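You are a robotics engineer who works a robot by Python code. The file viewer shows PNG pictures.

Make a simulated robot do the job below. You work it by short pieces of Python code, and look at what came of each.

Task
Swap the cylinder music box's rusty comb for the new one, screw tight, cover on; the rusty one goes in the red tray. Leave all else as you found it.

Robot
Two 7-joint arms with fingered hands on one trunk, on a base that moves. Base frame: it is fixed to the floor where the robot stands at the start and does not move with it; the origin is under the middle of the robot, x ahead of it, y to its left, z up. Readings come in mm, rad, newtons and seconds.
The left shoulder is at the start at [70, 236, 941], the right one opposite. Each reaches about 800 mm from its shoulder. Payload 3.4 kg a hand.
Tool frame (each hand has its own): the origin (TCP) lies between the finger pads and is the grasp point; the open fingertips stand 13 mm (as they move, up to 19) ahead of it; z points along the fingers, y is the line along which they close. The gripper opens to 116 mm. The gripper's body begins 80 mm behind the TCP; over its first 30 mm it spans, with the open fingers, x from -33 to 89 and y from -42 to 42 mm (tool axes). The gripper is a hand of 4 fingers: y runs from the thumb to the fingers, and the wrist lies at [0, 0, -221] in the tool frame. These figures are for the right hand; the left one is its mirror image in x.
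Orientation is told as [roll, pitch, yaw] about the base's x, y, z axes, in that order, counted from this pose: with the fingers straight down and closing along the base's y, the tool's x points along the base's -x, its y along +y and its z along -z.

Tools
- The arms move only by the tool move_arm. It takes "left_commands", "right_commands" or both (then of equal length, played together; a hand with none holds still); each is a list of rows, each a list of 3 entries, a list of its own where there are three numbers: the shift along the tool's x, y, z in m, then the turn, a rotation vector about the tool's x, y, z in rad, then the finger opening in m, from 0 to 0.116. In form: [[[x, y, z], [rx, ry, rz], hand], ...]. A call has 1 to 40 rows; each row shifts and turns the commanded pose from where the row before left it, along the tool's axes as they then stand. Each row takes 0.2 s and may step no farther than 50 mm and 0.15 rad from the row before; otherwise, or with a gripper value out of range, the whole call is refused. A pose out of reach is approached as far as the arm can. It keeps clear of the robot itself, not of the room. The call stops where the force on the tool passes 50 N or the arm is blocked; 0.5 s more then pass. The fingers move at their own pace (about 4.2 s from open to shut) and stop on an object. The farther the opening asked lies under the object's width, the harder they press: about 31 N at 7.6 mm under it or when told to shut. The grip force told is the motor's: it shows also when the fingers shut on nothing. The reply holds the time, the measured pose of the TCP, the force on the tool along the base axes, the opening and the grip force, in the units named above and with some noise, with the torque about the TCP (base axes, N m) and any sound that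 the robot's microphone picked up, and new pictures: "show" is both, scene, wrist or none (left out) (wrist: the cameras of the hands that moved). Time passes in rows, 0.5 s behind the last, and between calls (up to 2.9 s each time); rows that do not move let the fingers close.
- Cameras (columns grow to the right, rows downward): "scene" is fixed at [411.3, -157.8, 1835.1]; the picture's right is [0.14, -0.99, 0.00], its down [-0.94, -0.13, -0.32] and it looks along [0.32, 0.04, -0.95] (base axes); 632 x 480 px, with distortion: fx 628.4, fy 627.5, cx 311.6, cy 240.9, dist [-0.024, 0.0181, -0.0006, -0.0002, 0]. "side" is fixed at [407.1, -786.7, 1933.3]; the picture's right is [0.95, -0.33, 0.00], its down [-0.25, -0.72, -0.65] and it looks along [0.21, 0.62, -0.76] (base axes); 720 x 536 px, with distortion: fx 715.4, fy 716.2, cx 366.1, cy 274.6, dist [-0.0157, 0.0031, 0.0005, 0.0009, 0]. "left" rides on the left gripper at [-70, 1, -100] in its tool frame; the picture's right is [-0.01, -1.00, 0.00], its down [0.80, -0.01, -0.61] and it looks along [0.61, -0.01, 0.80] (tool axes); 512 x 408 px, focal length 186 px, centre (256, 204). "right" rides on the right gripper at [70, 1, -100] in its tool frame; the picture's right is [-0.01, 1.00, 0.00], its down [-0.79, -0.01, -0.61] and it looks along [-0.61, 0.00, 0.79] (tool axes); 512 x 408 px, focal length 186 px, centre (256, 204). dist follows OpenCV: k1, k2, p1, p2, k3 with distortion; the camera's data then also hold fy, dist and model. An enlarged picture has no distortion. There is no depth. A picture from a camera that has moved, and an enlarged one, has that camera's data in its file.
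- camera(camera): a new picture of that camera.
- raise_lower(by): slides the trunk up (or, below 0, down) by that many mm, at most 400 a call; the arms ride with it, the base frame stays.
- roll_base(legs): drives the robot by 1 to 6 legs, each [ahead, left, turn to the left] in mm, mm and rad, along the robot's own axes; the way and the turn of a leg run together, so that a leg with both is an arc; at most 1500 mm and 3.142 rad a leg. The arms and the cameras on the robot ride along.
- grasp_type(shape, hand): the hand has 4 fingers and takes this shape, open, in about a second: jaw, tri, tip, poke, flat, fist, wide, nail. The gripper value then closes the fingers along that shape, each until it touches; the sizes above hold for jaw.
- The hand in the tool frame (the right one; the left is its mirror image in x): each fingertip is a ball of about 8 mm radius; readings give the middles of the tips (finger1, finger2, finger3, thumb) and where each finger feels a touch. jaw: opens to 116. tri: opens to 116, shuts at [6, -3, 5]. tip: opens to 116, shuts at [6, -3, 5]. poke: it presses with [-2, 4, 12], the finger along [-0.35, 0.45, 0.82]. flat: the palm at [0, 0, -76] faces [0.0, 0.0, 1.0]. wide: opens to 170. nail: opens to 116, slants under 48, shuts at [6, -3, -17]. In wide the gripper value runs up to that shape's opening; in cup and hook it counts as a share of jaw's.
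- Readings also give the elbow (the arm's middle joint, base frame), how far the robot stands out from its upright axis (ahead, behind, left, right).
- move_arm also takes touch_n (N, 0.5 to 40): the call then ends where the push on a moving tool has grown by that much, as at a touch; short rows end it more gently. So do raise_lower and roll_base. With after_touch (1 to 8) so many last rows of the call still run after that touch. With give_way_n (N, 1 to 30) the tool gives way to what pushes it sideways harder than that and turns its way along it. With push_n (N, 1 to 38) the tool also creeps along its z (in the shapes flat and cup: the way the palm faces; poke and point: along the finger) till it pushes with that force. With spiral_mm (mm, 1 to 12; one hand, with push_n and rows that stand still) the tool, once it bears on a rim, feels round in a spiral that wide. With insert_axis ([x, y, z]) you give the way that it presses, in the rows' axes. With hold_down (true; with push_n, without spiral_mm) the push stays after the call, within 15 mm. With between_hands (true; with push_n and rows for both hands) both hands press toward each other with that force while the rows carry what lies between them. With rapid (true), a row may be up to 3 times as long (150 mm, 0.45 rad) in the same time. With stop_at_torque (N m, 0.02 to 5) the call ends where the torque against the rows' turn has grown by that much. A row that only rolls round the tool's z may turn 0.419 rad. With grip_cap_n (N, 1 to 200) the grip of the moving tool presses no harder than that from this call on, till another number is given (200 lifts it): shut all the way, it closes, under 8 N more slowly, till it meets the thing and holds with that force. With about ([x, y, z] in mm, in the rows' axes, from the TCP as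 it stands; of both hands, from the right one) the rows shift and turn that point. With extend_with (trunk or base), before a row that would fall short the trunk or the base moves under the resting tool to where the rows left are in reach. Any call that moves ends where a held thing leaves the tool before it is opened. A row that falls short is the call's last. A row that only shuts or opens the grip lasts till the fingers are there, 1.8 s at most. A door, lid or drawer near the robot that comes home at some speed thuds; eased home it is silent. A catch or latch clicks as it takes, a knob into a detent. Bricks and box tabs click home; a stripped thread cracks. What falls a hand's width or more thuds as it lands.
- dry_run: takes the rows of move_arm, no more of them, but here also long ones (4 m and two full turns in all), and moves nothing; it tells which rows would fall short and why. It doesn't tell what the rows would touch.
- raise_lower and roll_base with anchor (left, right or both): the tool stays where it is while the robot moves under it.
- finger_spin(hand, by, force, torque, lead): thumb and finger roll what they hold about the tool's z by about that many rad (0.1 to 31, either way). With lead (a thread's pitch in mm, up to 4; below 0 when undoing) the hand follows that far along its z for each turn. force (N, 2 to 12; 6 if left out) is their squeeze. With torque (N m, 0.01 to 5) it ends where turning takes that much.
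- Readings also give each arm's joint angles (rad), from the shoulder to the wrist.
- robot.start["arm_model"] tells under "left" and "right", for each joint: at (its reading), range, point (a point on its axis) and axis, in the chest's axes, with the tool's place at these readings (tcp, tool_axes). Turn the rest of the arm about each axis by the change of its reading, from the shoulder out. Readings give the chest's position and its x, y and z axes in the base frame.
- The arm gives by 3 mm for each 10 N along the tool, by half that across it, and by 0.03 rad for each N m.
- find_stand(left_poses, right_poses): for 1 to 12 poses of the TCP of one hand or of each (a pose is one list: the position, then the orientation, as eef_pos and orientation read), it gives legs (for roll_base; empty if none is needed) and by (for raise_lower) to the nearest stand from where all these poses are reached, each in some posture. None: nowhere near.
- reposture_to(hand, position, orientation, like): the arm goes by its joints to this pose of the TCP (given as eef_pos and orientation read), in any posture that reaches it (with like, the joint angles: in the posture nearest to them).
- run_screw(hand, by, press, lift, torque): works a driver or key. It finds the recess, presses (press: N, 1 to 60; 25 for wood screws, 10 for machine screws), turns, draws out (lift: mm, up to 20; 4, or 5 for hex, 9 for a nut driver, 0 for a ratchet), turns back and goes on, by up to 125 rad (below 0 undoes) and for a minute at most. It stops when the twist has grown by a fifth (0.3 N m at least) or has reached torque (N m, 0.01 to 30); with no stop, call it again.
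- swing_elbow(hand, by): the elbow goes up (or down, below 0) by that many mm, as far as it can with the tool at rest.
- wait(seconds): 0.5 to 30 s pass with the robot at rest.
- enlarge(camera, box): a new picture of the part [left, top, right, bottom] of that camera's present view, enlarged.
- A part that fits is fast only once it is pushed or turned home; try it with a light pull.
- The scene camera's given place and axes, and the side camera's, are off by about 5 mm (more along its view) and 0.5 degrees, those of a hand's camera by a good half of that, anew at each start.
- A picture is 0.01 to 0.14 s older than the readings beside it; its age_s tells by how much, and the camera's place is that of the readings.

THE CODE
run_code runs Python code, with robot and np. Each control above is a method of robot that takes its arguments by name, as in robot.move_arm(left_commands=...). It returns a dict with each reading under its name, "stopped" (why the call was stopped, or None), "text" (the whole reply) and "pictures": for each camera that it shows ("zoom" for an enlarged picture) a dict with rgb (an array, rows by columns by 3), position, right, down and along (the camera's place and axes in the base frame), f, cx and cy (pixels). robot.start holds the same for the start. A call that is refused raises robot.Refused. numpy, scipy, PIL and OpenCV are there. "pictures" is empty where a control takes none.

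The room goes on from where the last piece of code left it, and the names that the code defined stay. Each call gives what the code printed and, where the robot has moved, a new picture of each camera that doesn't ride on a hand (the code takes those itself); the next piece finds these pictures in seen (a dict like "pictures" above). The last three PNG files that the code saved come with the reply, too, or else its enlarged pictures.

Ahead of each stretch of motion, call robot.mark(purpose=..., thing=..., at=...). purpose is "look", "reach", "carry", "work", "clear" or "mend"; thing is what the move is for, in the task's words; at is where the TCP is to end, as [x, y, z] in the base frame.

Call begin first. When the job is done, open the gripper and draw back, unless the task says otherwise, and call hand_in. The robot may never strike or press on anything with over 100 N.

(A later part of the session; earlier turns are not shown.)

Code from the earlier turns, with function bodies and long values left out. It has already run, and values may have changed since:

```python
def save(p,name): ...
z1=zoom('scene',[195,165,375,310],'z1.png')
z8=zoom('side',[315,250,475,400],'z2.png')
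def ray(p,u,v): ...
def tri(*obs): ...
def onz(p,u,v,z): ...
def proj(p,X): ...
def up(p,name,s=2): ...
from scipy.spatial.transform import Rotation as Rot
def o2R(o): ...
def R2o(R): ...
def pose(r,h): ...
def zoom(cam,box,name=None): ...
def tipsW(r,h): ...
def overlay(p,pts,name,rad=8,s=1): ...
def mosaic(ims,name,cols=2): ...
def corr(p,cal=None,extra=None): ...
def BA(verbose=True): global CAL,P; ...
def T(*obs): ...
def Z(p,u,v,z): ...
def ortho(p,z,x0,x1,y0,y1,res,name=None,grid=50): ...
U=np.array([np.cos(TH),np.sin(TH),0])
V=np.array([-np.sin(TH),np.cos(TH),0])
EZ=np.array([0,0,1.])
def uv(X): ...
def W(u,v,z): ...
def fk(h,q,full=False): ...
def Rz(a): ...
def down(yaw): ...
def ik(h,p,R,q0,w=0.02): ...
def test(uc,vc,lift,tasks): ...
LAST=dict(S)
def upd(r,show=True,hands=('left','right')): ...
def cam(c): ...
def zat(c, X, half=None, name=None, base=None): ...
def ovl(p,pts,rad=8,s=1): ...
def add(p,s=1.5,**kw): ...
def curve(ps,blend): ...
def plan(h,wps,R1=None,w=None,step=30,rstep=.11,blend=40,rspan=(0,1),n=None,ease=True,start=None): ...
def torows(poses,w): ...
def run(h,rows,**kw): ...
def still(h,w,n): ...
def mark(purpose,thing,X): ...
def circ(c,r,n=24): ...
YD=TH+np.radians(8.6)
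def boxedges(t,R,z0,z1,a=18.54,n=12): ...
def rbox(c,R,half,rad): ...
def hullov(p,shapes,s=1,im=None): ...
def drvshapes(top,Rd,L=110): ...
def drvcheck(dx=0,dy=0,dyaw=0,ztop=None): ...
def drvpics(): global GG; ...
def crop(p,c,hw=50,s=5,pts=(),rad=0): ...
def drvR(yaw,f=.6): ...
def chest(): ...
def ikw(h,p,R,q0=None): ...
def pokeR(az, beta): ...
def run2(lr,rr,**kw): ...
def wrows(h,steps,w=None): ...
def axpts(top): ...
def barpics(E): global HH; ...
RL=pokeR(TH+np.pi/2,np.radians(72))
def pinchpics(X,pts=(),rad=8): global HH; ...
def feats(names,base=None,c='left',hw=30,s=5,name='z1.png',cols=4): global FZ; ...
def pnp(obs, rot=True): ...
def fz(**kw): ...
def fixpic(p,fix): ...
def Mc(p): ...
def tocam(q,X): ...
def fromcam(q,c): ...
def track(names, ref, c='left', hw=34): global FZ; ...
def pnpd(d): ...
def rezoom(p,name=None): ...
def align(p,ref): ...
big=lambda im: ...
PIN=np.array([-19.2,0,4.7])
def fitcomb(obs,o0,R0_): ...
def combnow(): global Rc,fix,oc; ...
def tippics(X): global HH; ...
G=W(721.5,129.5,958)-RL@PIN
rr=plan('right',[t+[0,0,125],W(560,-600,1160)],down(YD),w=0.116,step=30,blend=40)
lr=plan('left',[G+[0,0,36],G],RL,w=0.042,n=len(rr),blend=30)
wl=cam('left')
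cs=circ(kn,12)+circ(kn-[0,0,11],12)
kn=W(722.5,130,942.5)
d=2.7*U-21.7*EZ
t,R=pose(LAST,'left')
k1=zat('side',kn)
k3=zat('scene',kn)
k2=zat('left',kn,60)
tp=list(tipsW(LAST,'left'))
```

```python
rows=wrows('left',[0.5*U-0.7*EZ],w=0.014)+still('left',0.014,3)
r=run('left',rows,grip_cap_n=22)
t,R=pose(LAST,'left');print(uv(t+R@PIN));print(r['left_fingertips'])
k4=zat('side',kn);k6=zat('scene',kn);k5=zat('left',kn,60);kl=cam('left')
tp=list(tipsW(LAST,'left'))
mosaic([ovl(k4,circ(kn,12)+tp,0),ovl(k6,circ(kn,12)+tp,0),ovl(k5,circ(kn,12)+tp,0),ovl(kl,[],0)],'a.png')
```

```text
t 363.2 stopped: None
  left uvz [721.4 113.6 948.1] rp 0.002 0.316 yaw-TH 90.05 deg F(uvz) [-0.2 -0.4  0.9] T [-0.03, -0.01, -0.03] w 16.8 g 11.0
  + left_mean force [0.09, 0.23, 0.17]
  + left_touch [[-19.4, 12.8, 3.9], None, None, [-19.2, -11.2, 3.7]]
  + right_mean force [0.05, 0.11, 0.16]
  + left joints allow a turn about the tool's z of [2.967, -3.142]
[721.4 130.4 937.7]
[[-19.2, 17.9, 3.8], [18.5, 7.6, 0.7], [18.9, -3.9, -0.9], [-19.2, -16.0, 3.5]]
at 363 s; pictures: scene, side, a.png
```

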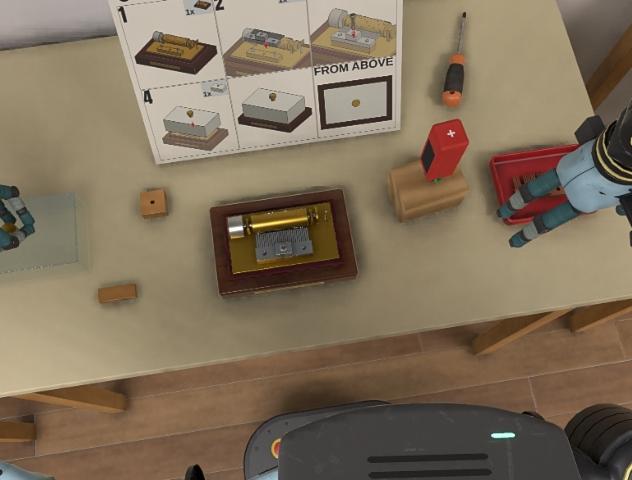

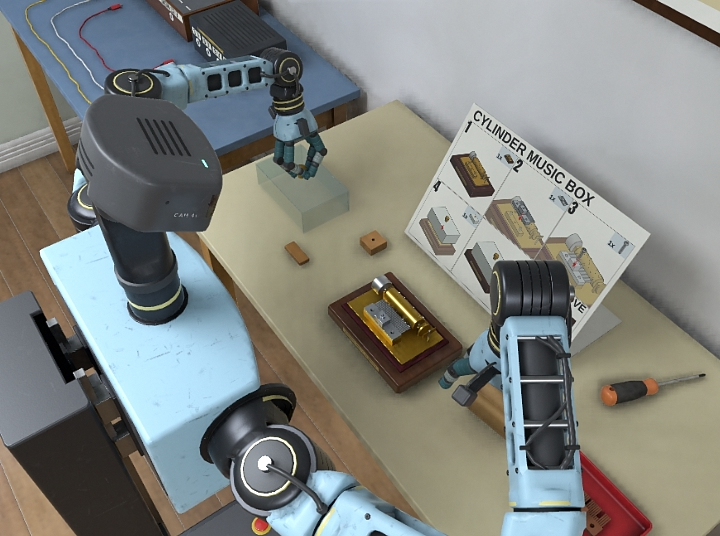

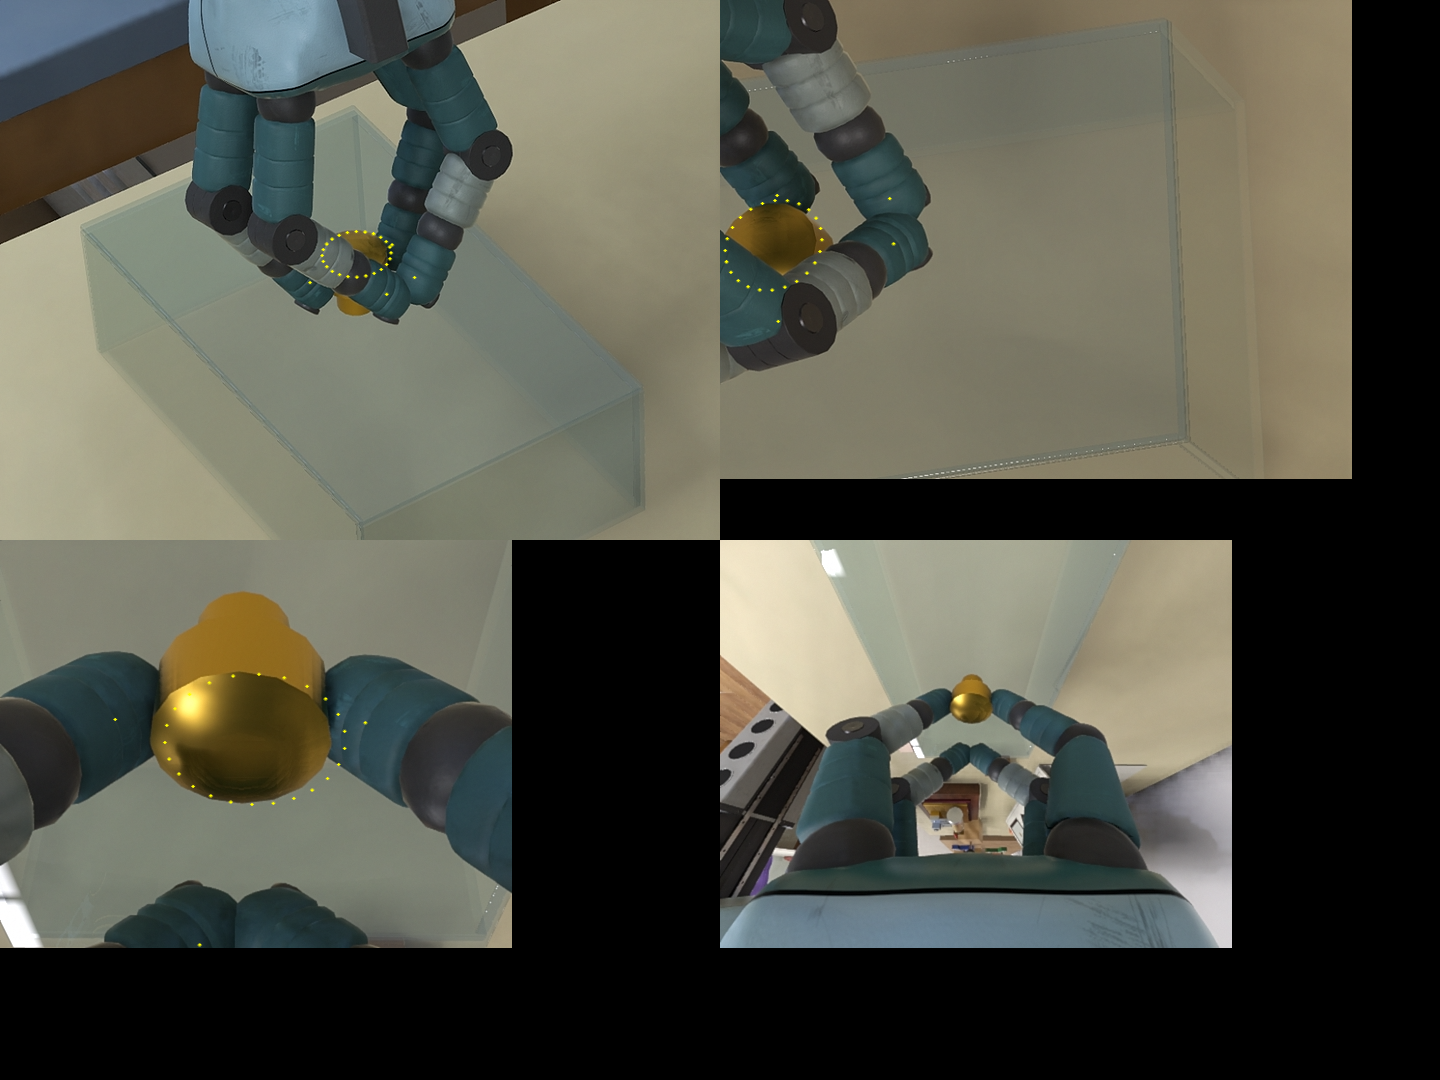

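```python
t,R=pose(LAST,'left')
print('sheet',uv(Z(seen['scene']|{'cam':'scene'},160,163,860)),uv(Z(seen['scene']|{'cam':'scene'},400,130,860)))
pin=t+R@PIN
off=t-pin
goal=W(662,-275,1032)+off
wps=[t+85*EZ, W(690,-20,1040)+off, goal]
rows=plan('left',wps,R1=RL,step=28,blend=50)
print(len(rows))
d=robot.dry_run(left_commands=rows);print(d['text'][:400])
# bottom clearance along the path
C,L=curve([t]+wps,50)
for p in C[::max(1,len(C)//15)]: print(uv(p-off), 'bottom',round((p-off)[2]-77.5))
```

```text
sheet [839.5 -88.8 860. ] [ 840.2 -504.3  860. ]
23
every row is in reach
left fingertips at the last pose, as now bent (base frame): [[698.0, -78.0, 1031.0], [718.0, -109.0, 1046.0], [729.0, -105.0, 1047.0], [731.0, -68.0, 1031.0]]
[721.4 130.4 937.7] bottom 860
[721.4 130.1 979.6] bottom 902
[721.  128.2 992.1] bottom 915
[ 720.1  124.2 1002.7] bottom 925
[ 718.9  118.2 1011.6] bottom 934
[ 717.2  110.3 1018.6] bottom 941
[ 715.2  100.4 1023.8] bottom 946
[ 712.7   88.5 1027.2] bottom 950
[ 700.2   28.6 1034.4] bottom 957
[ 697.4   14.7 1035.8] bottom 958
[ 694.7    0.8 1037. ] bottom 960
[ 692.3  -13.2 1037.9] bottom 960
[ 690.1  -27.3 1038.5] bottom 961
[ 688.   -41.4 1038.7] bottom 961
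[ 686.2  -55.5 1038.7] bottom 961
[ 684.5  -69.7 1038.4] bottom 961
at 363 s; pictures: scene, side
```

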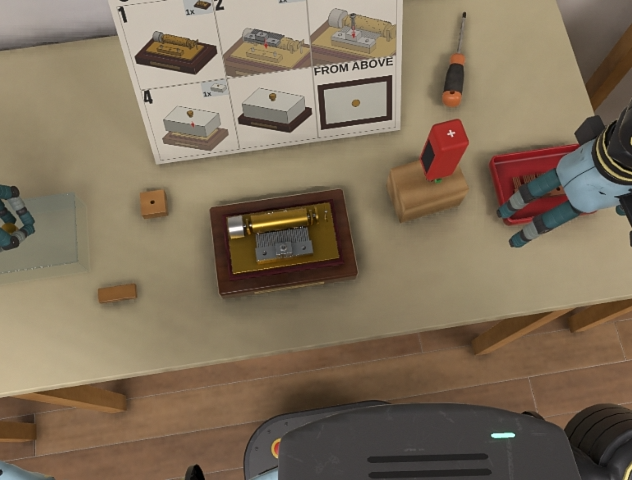

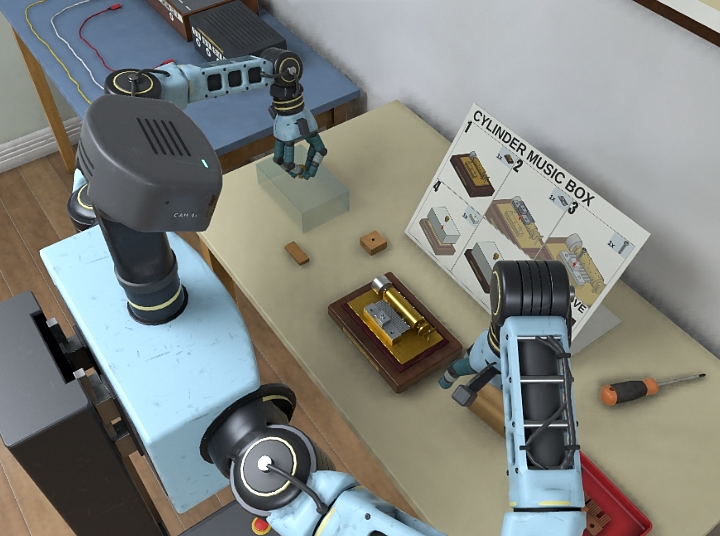

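```python
goal=W(662,-275,1041)+off
wps=[t+90*EZ, W(690,-20,1050)+off, goal]
rows=plan('left',wps,R1=RL,step=26,blend=55)
mark('carry','cover',W(662,-275,969)+off)
r=run('left',rows)
t,R=pose(LAST,'left');print(uv(t+R@PIN));print(r['left_fingertips'])
c1=rezoom(z1);c8=rezoom(z8);cl=cam('left');cr=cam('right')
mosaic([align(c1,z1),align(c8,z8),ovl(z1,[],0),ovl(z8,[],0)],'a.png')
mosaic([ovl(cl,[],0),ovl(cr,[],0)],'b.png')
```

```text
t 369.4 stopped: None
  left uvz [ 663.2 -292.1 1048.1] rp 0.002 0.316 yaw-TH 90.05 deg F(uvz) [ 0.1  0.6 -1.5] T [-0.02, -0.02, 0.02] w 17.2 g 12.6
  + left_touch [[-18.8, 12.7, 4.7], None, None, [-19.4, -10.5, 4.7]]
  + left joints allow a turn about the tool's z of [4.189, -1.92]
[ 663.2 -275.4 1037.7]
[[-19.2, 17.9, 3.8], [18.6, 6.7, 1.4], [18.9, -3.9, -0.9], [-19.5, -16.9, 3.3]]
at 369 s; pictures: scene, side, a.png, b.png
```

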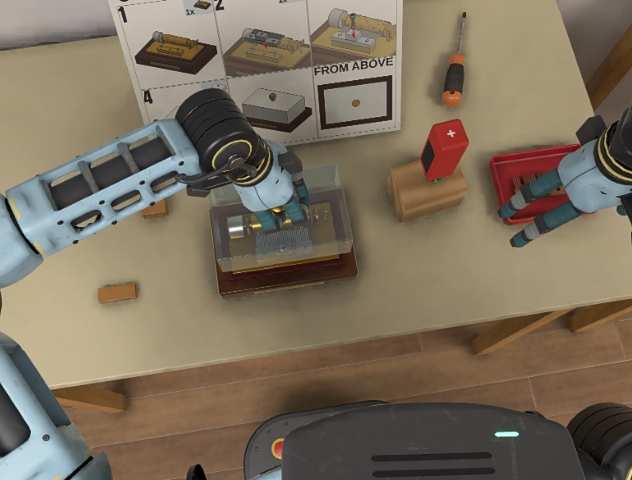

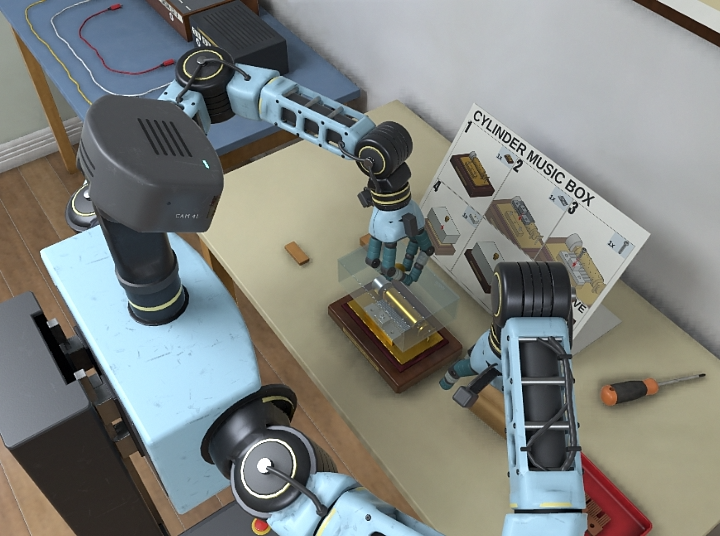

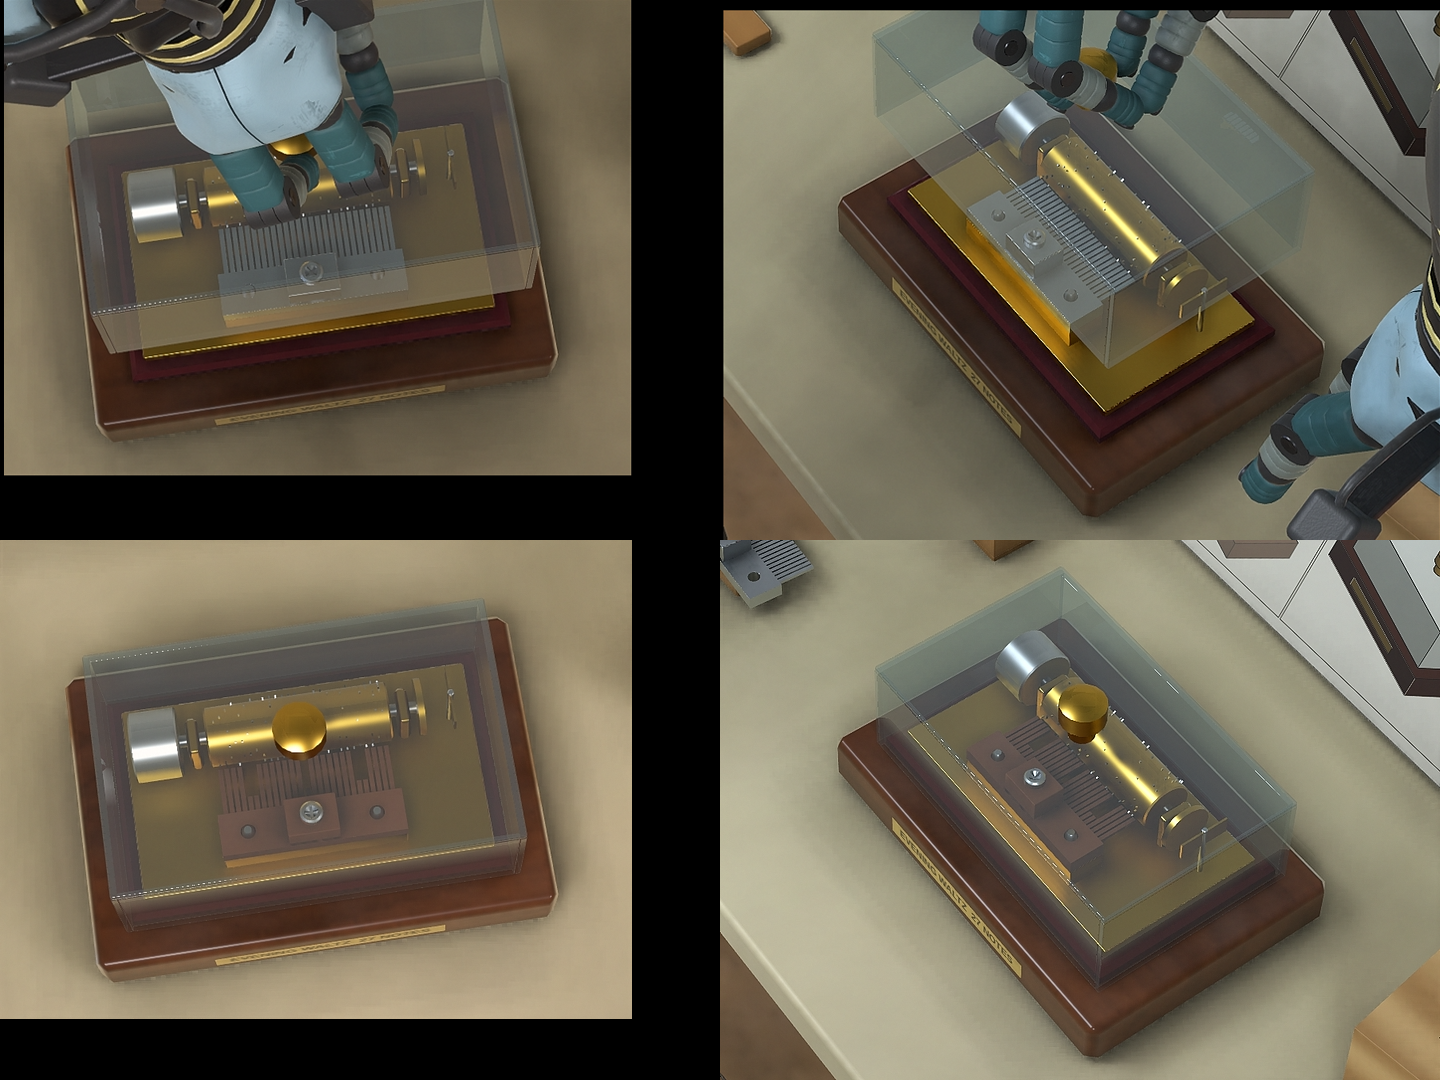

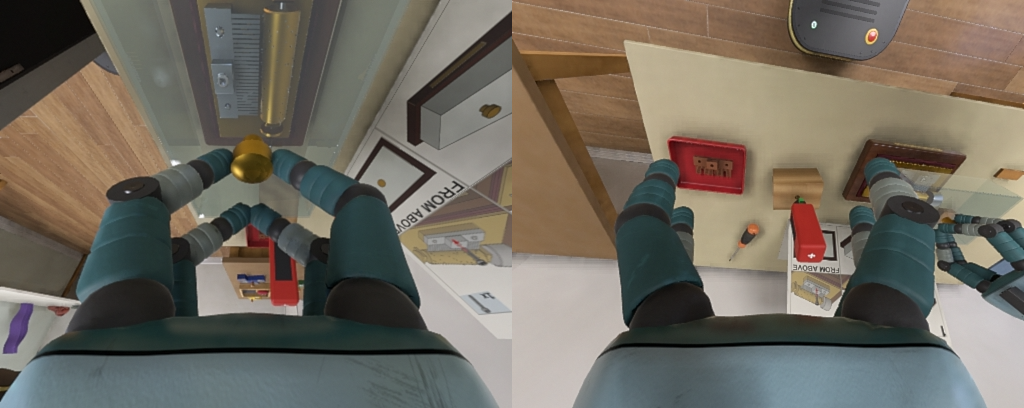

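```python
from scipy.optimize import least_squares
SG={'FL':(-1,1),'FR':(-1,-1),'BR':(1,-1),'BL':(1,1)}
def cc(par,dim,name):
    a,b=SG[name[1:]];z=0 if name[0]=='t' else -dim[2]
    q=Rot.from_rotvec(par[3:6]).apply([a*dim[0],b*dim[1],z])+par[:3]
    return W(*q)
ref=[(z1,'tFL',110,357),(z1,'tFR',527,297),(z1,'tBR',483,59),(z1,'tBL',83,118),(z1,'bFL',127,391),(z1,'bFR',521,333),
     (z8,'tFL',155,127),(z8,'tBL',342,27),(z8,'tBR',577,263),(z8,'tFR',382,381),(z8,'bFR',380,450)]
def res(x,obs,dim=None):
    d=x[6:9] if dim is None else dim
    return np.concatenate([proj(corr(p),cc(x[:6],d,n))-[u,v] for p,n,u,v in obs])
s0=least_squares(res,[662,-275,950,0,0,0,59,95,57],args=(ref,));print(s0.x.round(3),np.degrees(s0.x[3:6]).round(2),s0.fun.round(1))
dim=s0.x[6:]
now=[(z1,'tFL',91,315),(z1,'tFR',540,246),(z1,'bFL',110,353),(z1,'bFR',532,287),(z8,'tFL',153,35),(z8,'tFR',391,294),(z8,'tBR',593,170),(z8,'bFR',388,369),(z8,'bFL',157,116)]
s1=least_squares(res,[662,-275,1020,0,0,0],args=(now,dim));print(s1.x.round(3),np.degrees(s1.x[3:6]).round(2),s1.fun.round(1))
ims=[];CZ={}
for c,names in (('scene',['tFL','tFR','tBR','bFR']),('side',['tFL','tFR','tBR','bFR'])):
    for n in names:
        X=cc(s1.x,dim,n);p=zat(c,X);CZ[c,n]=p
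        ims.append(crop(p,proj(corr(p),X),35,5,[X]))
mosaic(ims,'a.png',4)
ims=[]
for p,names in ((z1,['tFL','tFR','tBR','tBL']),(z8,['tFL','tFR','tBR','tBL'])):
    for n in names:
        X=cc(s0.x,dim,n);ims.append(crop(p,proj(corr(p),X),22,8,[X]))
mosaic(ims,'b.png',4)
```

```text
[ 662.3 -274.9  949.2   -0.     0.    -0.    58.1   93.5   58.1] [-0.7  0.  -0. ] [-0.2  1.  -0.5 -0.9  1.1  0.  -0.2 -1.2  0.5 -0.5 -0.5 -1.2 -0.6  0.4
 -0.6  0.3 -0.3  0.3  0.8 -0.3 -1.9  0.5]
[ 661.9 -275.9 1019.4   -0.    -0.     0. ] [-0.7 -0.6  0.2] [-0.2 -0.2 -0.5  0.5  0.9 -2.   0.2 -0.5 -1.8  1.7  0.6 -1.   0.6  1.2
 -0.5 -0.3 -1.3 -0.7]
at 369 s; pictures: a.png, b.png
```

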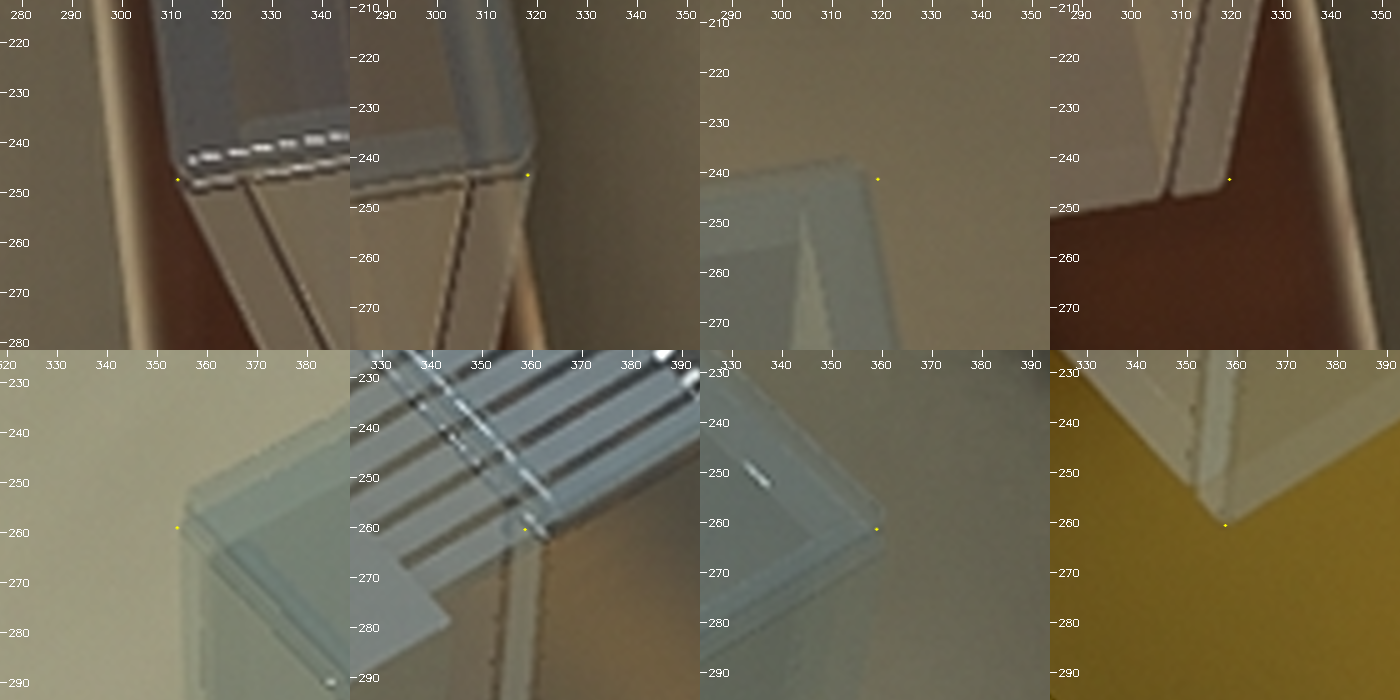

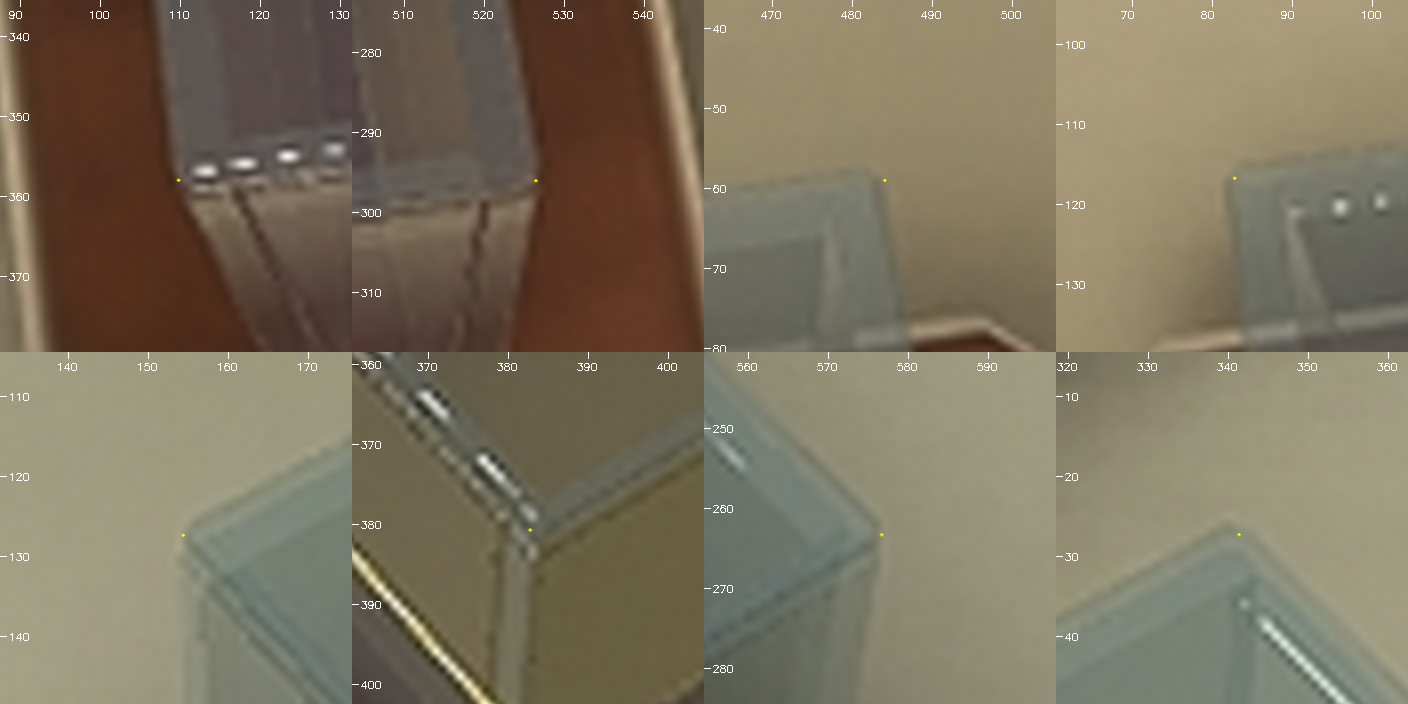

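```python
steps=[0.5*V-6*EZ,0.5*V-11*EZ,-13*EZ,-13*EZ,-10*EZ,-6*EZ]
r=run('left',wrows('left',steps))
t,R=pose(LAST,'left');print(uv(t+R@PIN));print(r['left_fingertips'])
x2=s1.x+np.array([0,1,-59,0,0,0])
ims=[];CZ={}
for c,names in (('scene',['tFL','tFR','tBR','bFR','bFL']),('side',['tFL','tFR','tBR','bFR','bFL'])):
    for n in names:
        X=cc(x2,dim,n);p=zat(c,X);CZ[c,n]=p
        ims.append(crop(p,proj(corr(p),X),35,4,[X]))
mosaic(ims,'a.png',5)
c1=rezoom(z1);c8=rezoom(z8);cl=cam('left')
mosaic([align(c1,z1),align(c8,z8),ovl(CZ['scene','bFR'],[],0),ovl(CZ['side','bFR'],[],0)],'b.png')
```

```text
t 371.1 stopped: None
  left uvz [ 663.4 -290.6  991.2] rp 0.002 0.316 yaw-TH 90.05 deg F(uvz) [ 0.9  0.2 -2.4] T [-0.04, -0.01, 0.03] w 17.2 g 12.5
  + left_touch [[-19.0, 13.3, 4.0], None, None, [-18.6, -11.1, 3.6]]
  + left joints allow a turn about the tool's z of [4.189, -1.92]
[ 663.4 -273.8  980.8]
[[-19.2, 17.9, 3.8], [18.6, 6.7, 1.4], [18.9, -3.9, -0.9], [-19.5, -16.9, 3.3]]
at 371 s; pictures: scene, side, a.png, b.png
```

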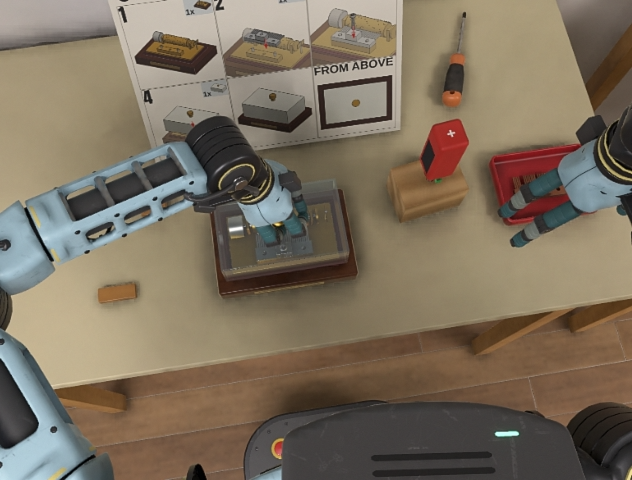

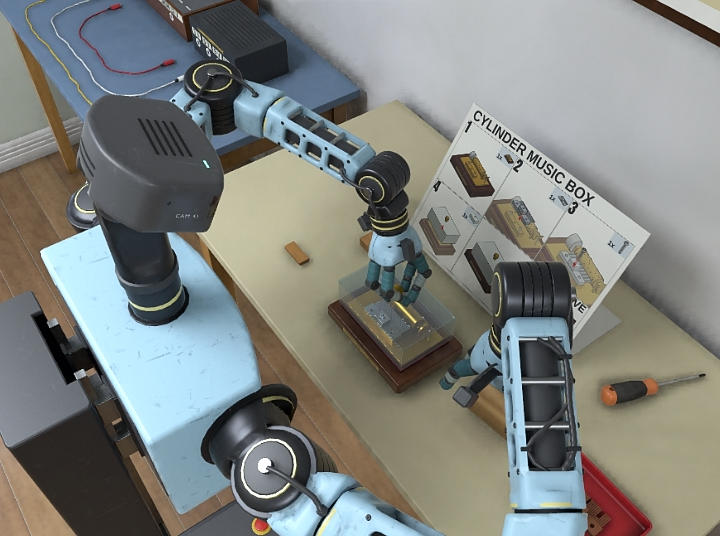

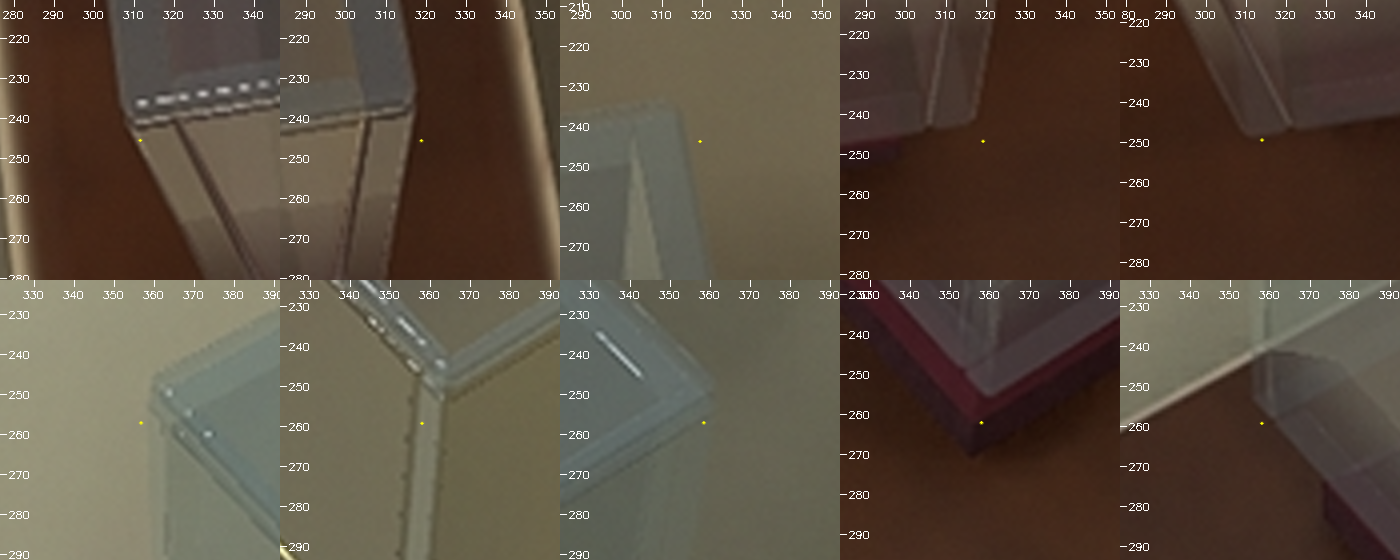

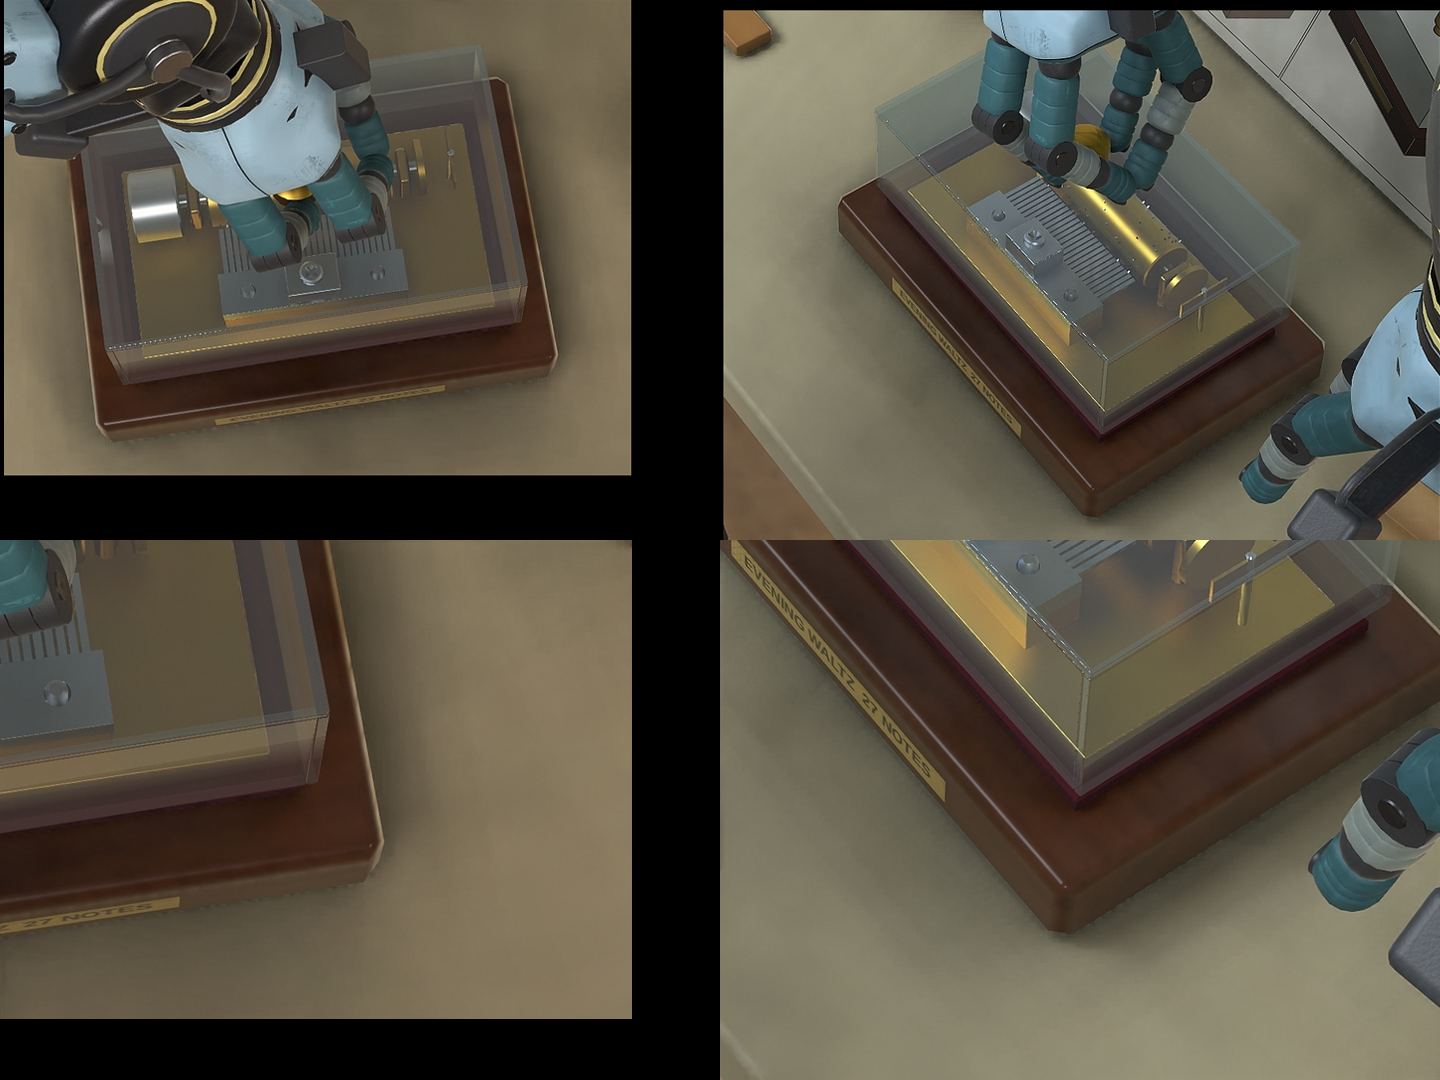

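```python
dd={('scene','tFL'):(-2.5,-5.8),('scene','tFR'):(-3,-6),('scene','tBR'):(-3,-5),('scene','bFR'):(-1.5,-7),('side','tFL'):(1.5,-4.7),('side','tFR'):(1.2,-9),('side','tBR'):(0.5,-7.5),('side','bFR'):(1,-6.7)}
obs=[]
for (c,n),d in dd.items():
    p=CZ[c,n];a=proj(corr(p),cc(x2,dim,n));obs.append((p,n,a[0]+d[0],a[1]+d[1]))
s2=least_squares(res,x2,args=(obs,dim));print(s2.x.round(2),np.degrees(s2.x[3:6]).round(2),s2.fun.round(1))
for n in ['bFL','bFR','bBR','bBL']: print(n,uv(cc(s2.x,dim,n)-cc(s0.x,dim,n)))
# plinth top corners from the picture with the cover high
pl=[T((z1,131,377),(z8,167,197)),T((z1,511,323),(z8,380,432))]
print([uv(a) for a in pl] if not isinstance(pl[0],tuple) else pl)
```

```text
[ 662.9 -274.2  961.9   -0.    -0.     0. ] [-1.1 -0.4  0.2] [-1.5  1.  -0.1  0.   0.1 -1.3  0.4  1.8  0.  -0.4  0.1  0.5  1.2  0.1
  0.9  0. ]
bFL [ 0.7 -0.  11.4]
bFR [ 1.4  0.  13. ]
bBR [ 1.4  0.4 13.9]
bBL [ 0.7  0.4 12.3]
[(array([636.5,  -1.1, 892.2]), [0.71, 0.71]), (array([ 686.9, -174.2,  899.4]), [0.47, 0.47])]
at 371 s; pictures: none, as the robot has not moved
```

```python
steps=[-0.9*U-0.2*V-2.5*EZ,-0.2*U-2.5*EZ]+[-2*EZ]*3+[-1.2*EZ]*5
r=run('left',wrows('left',steps),touch_n=6)
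t,R=pose(LAST,'left');print(uv(t+R@PIN));print(r['left_fingertips'])
ims=[];CZ={}
for c,names in (('scene',['tFL','tFR','tBR','bFR','bFL']),('side',['tFL','tFR','tBR','bFR','bFL'])):
    for n in names:
        X=cc(s0.x,dim,n);p=zat(c,X);CZ[c,n]=p
        ims.append(crop(p,proj(corr(p),X),35,4,[X]))
mosaic(ims,'a.png',5)
c1=rezoom(z1);c8=rezoom(z8)
mosaic([align(c1,z1),align(c8,z8),ovl(z1,[],0),ovl(z8,[],0)],'b.png')
```

```text
t 373.3 stopped: None
  left uvz [ 664.1 -292.4  977.1] rp 0.004 0.315 yaw-TH 90.05 deg F(uvz) [-0.1 -1.8  3.3] T [0.05, 0.03, -0.01] w 17.3 g 12.7
  + left_touch [[-17.7, 14.3, 3.6], None, None, [-19.1, -11.1, 4.0]]
  + left joints allow a turn about the tool's z of [4.014, -1.92]
[ 664.1 -275.6  966.7]
[[-19.2, 17.9, 3.8], [18.6, 6.7, 1.4], [18.9, -3.9, -0.9], [-17.4, -16.7, 4.1]]
at 373 s; pictures: scene, side, a.png, b.png
```

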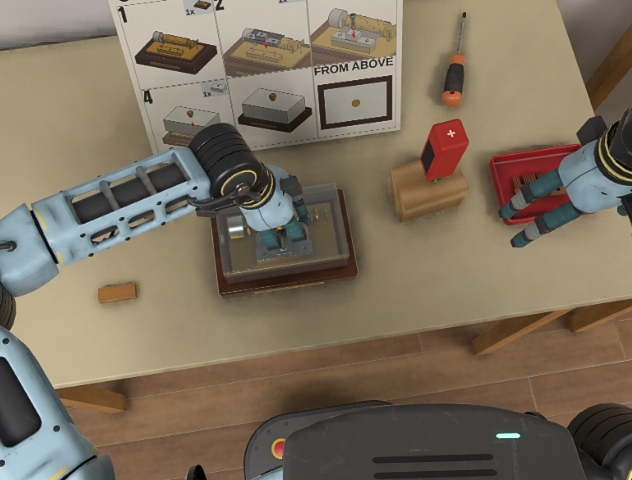

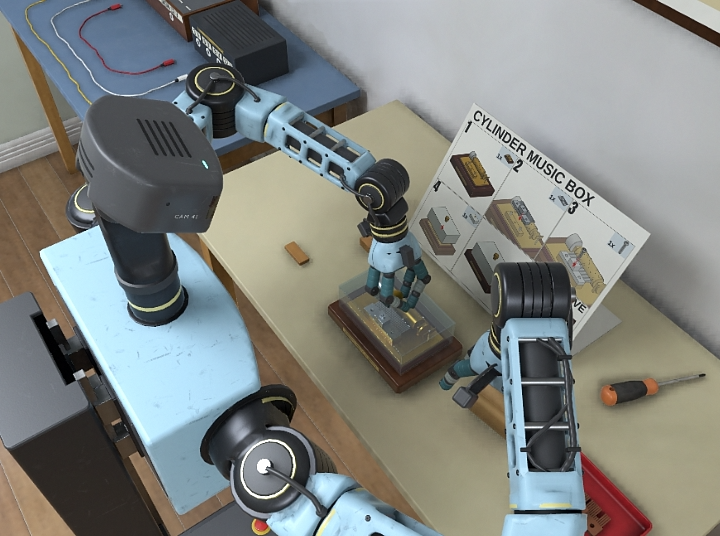

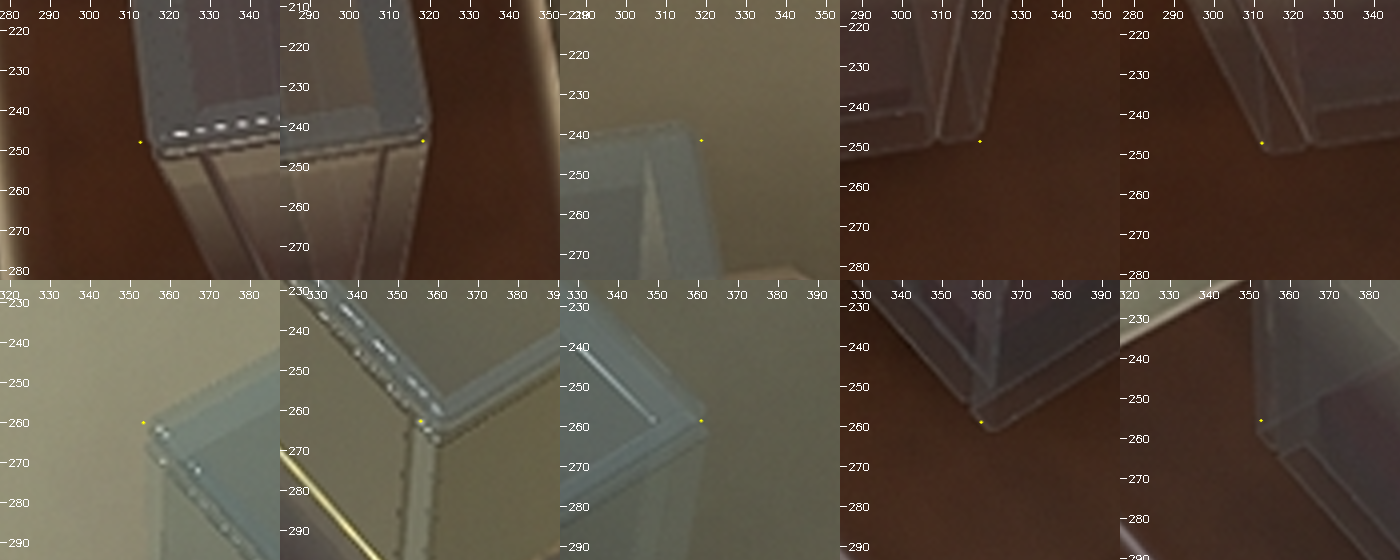

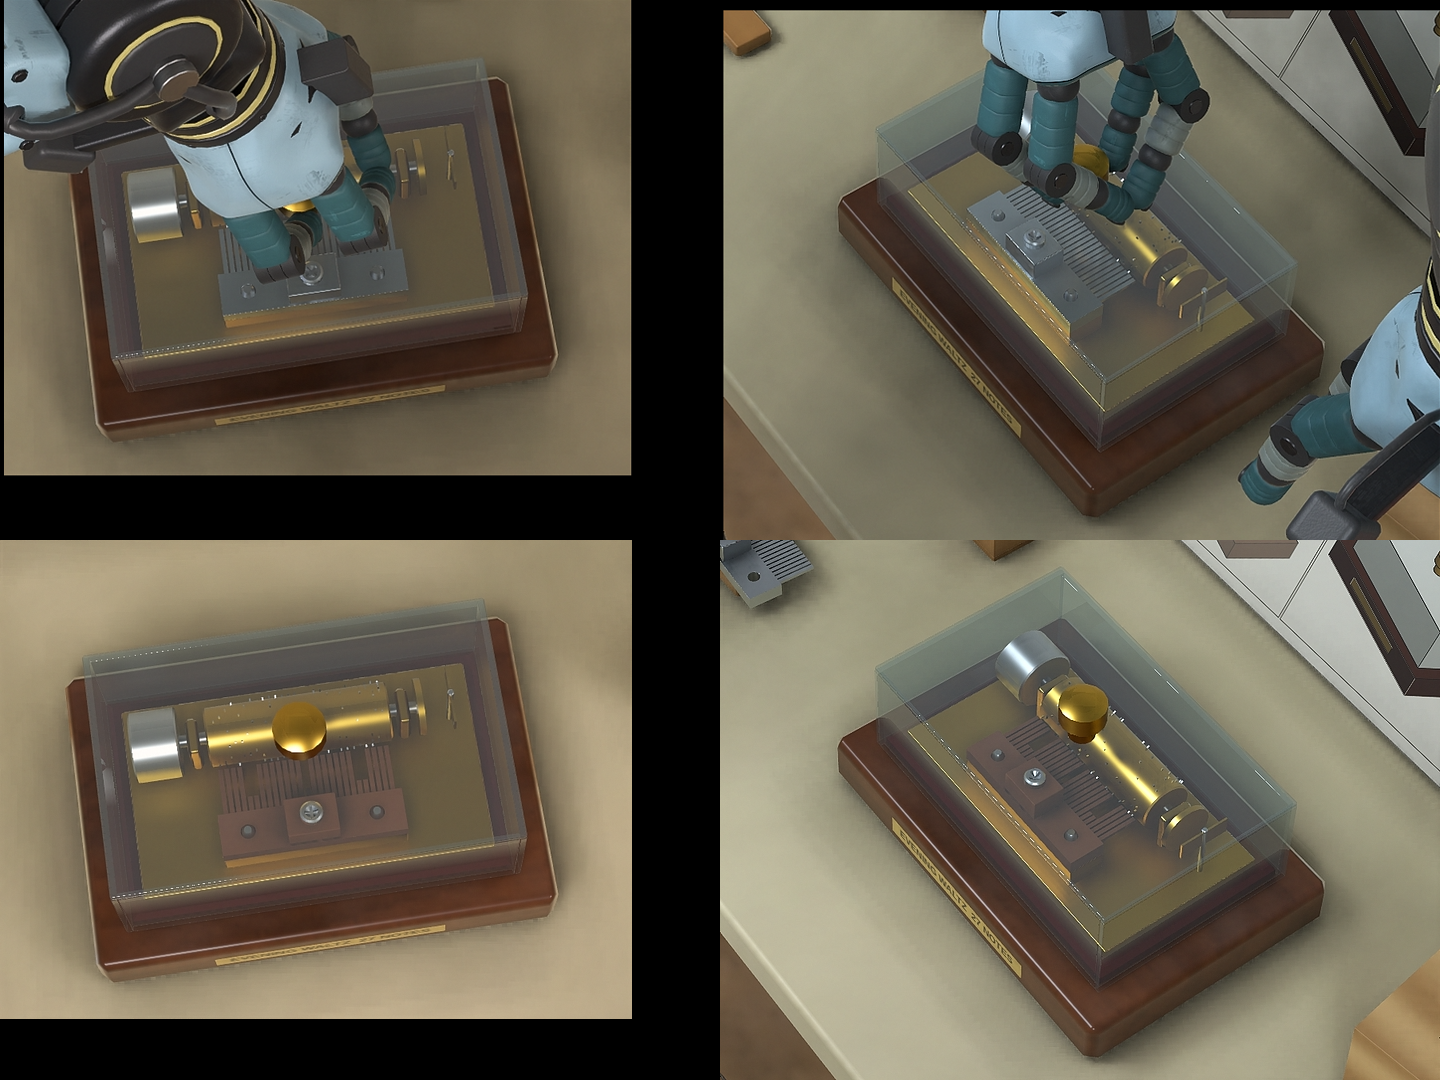

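```python
t,R=pose(LAST,'left')
mark('work','cover',t-2*EZ)
r=run('left',wrows('left',[-1.3*EZ,-1.3*EZ])+still('left',0.014,2))
print(r['left_fingertips']);print([l for l in r['text'].split('\n') if 'sound' in l.lower() or 'click' in l.lower()])
ims=[];CZ={}
for c,names in (('scene',['tFL','tFR','tBR','bFR','bFL']),('side',['tFL','tFR','tBR','bFR','bFL'])):
    for n in names:
        X=cc(s0.x,dim,n);p=zat(c,X);CZ[c,n]=p
        ims.append(crop(p,proj(corr(p),X),35,4,[X]))
mosaic(ims,'a.png',5)
```

```text
t 374.5 stopped: None
  left uvz [ 662.4 -291.8  976.4] rp 0.000 0.307 yaw-TH 89.99 deg F(uvz) [-1.5 -1.8 10.7] T [0.13, 0.05, -0.01] w 17.4 g 13.9
  + left_mean force [-0.11, -1.77, 10.16]
  + left_touch [[-18.0, 13.2, 4.2], None, None, [-17.6, -11.2, 4.5]]
  + right_mean force [0.12, -0.2, -0.15]
  + left joints allow a turn about the tool's z of [4.014, -1.92]
[[-19.2, 17.9, 3.8], [18.6, 6.7, 1.4], [18.9, -3.9, -0.9], [-17.4, -16.7, 4.1]]
[]
at 375 s; pictures: scene, side, a.png
```

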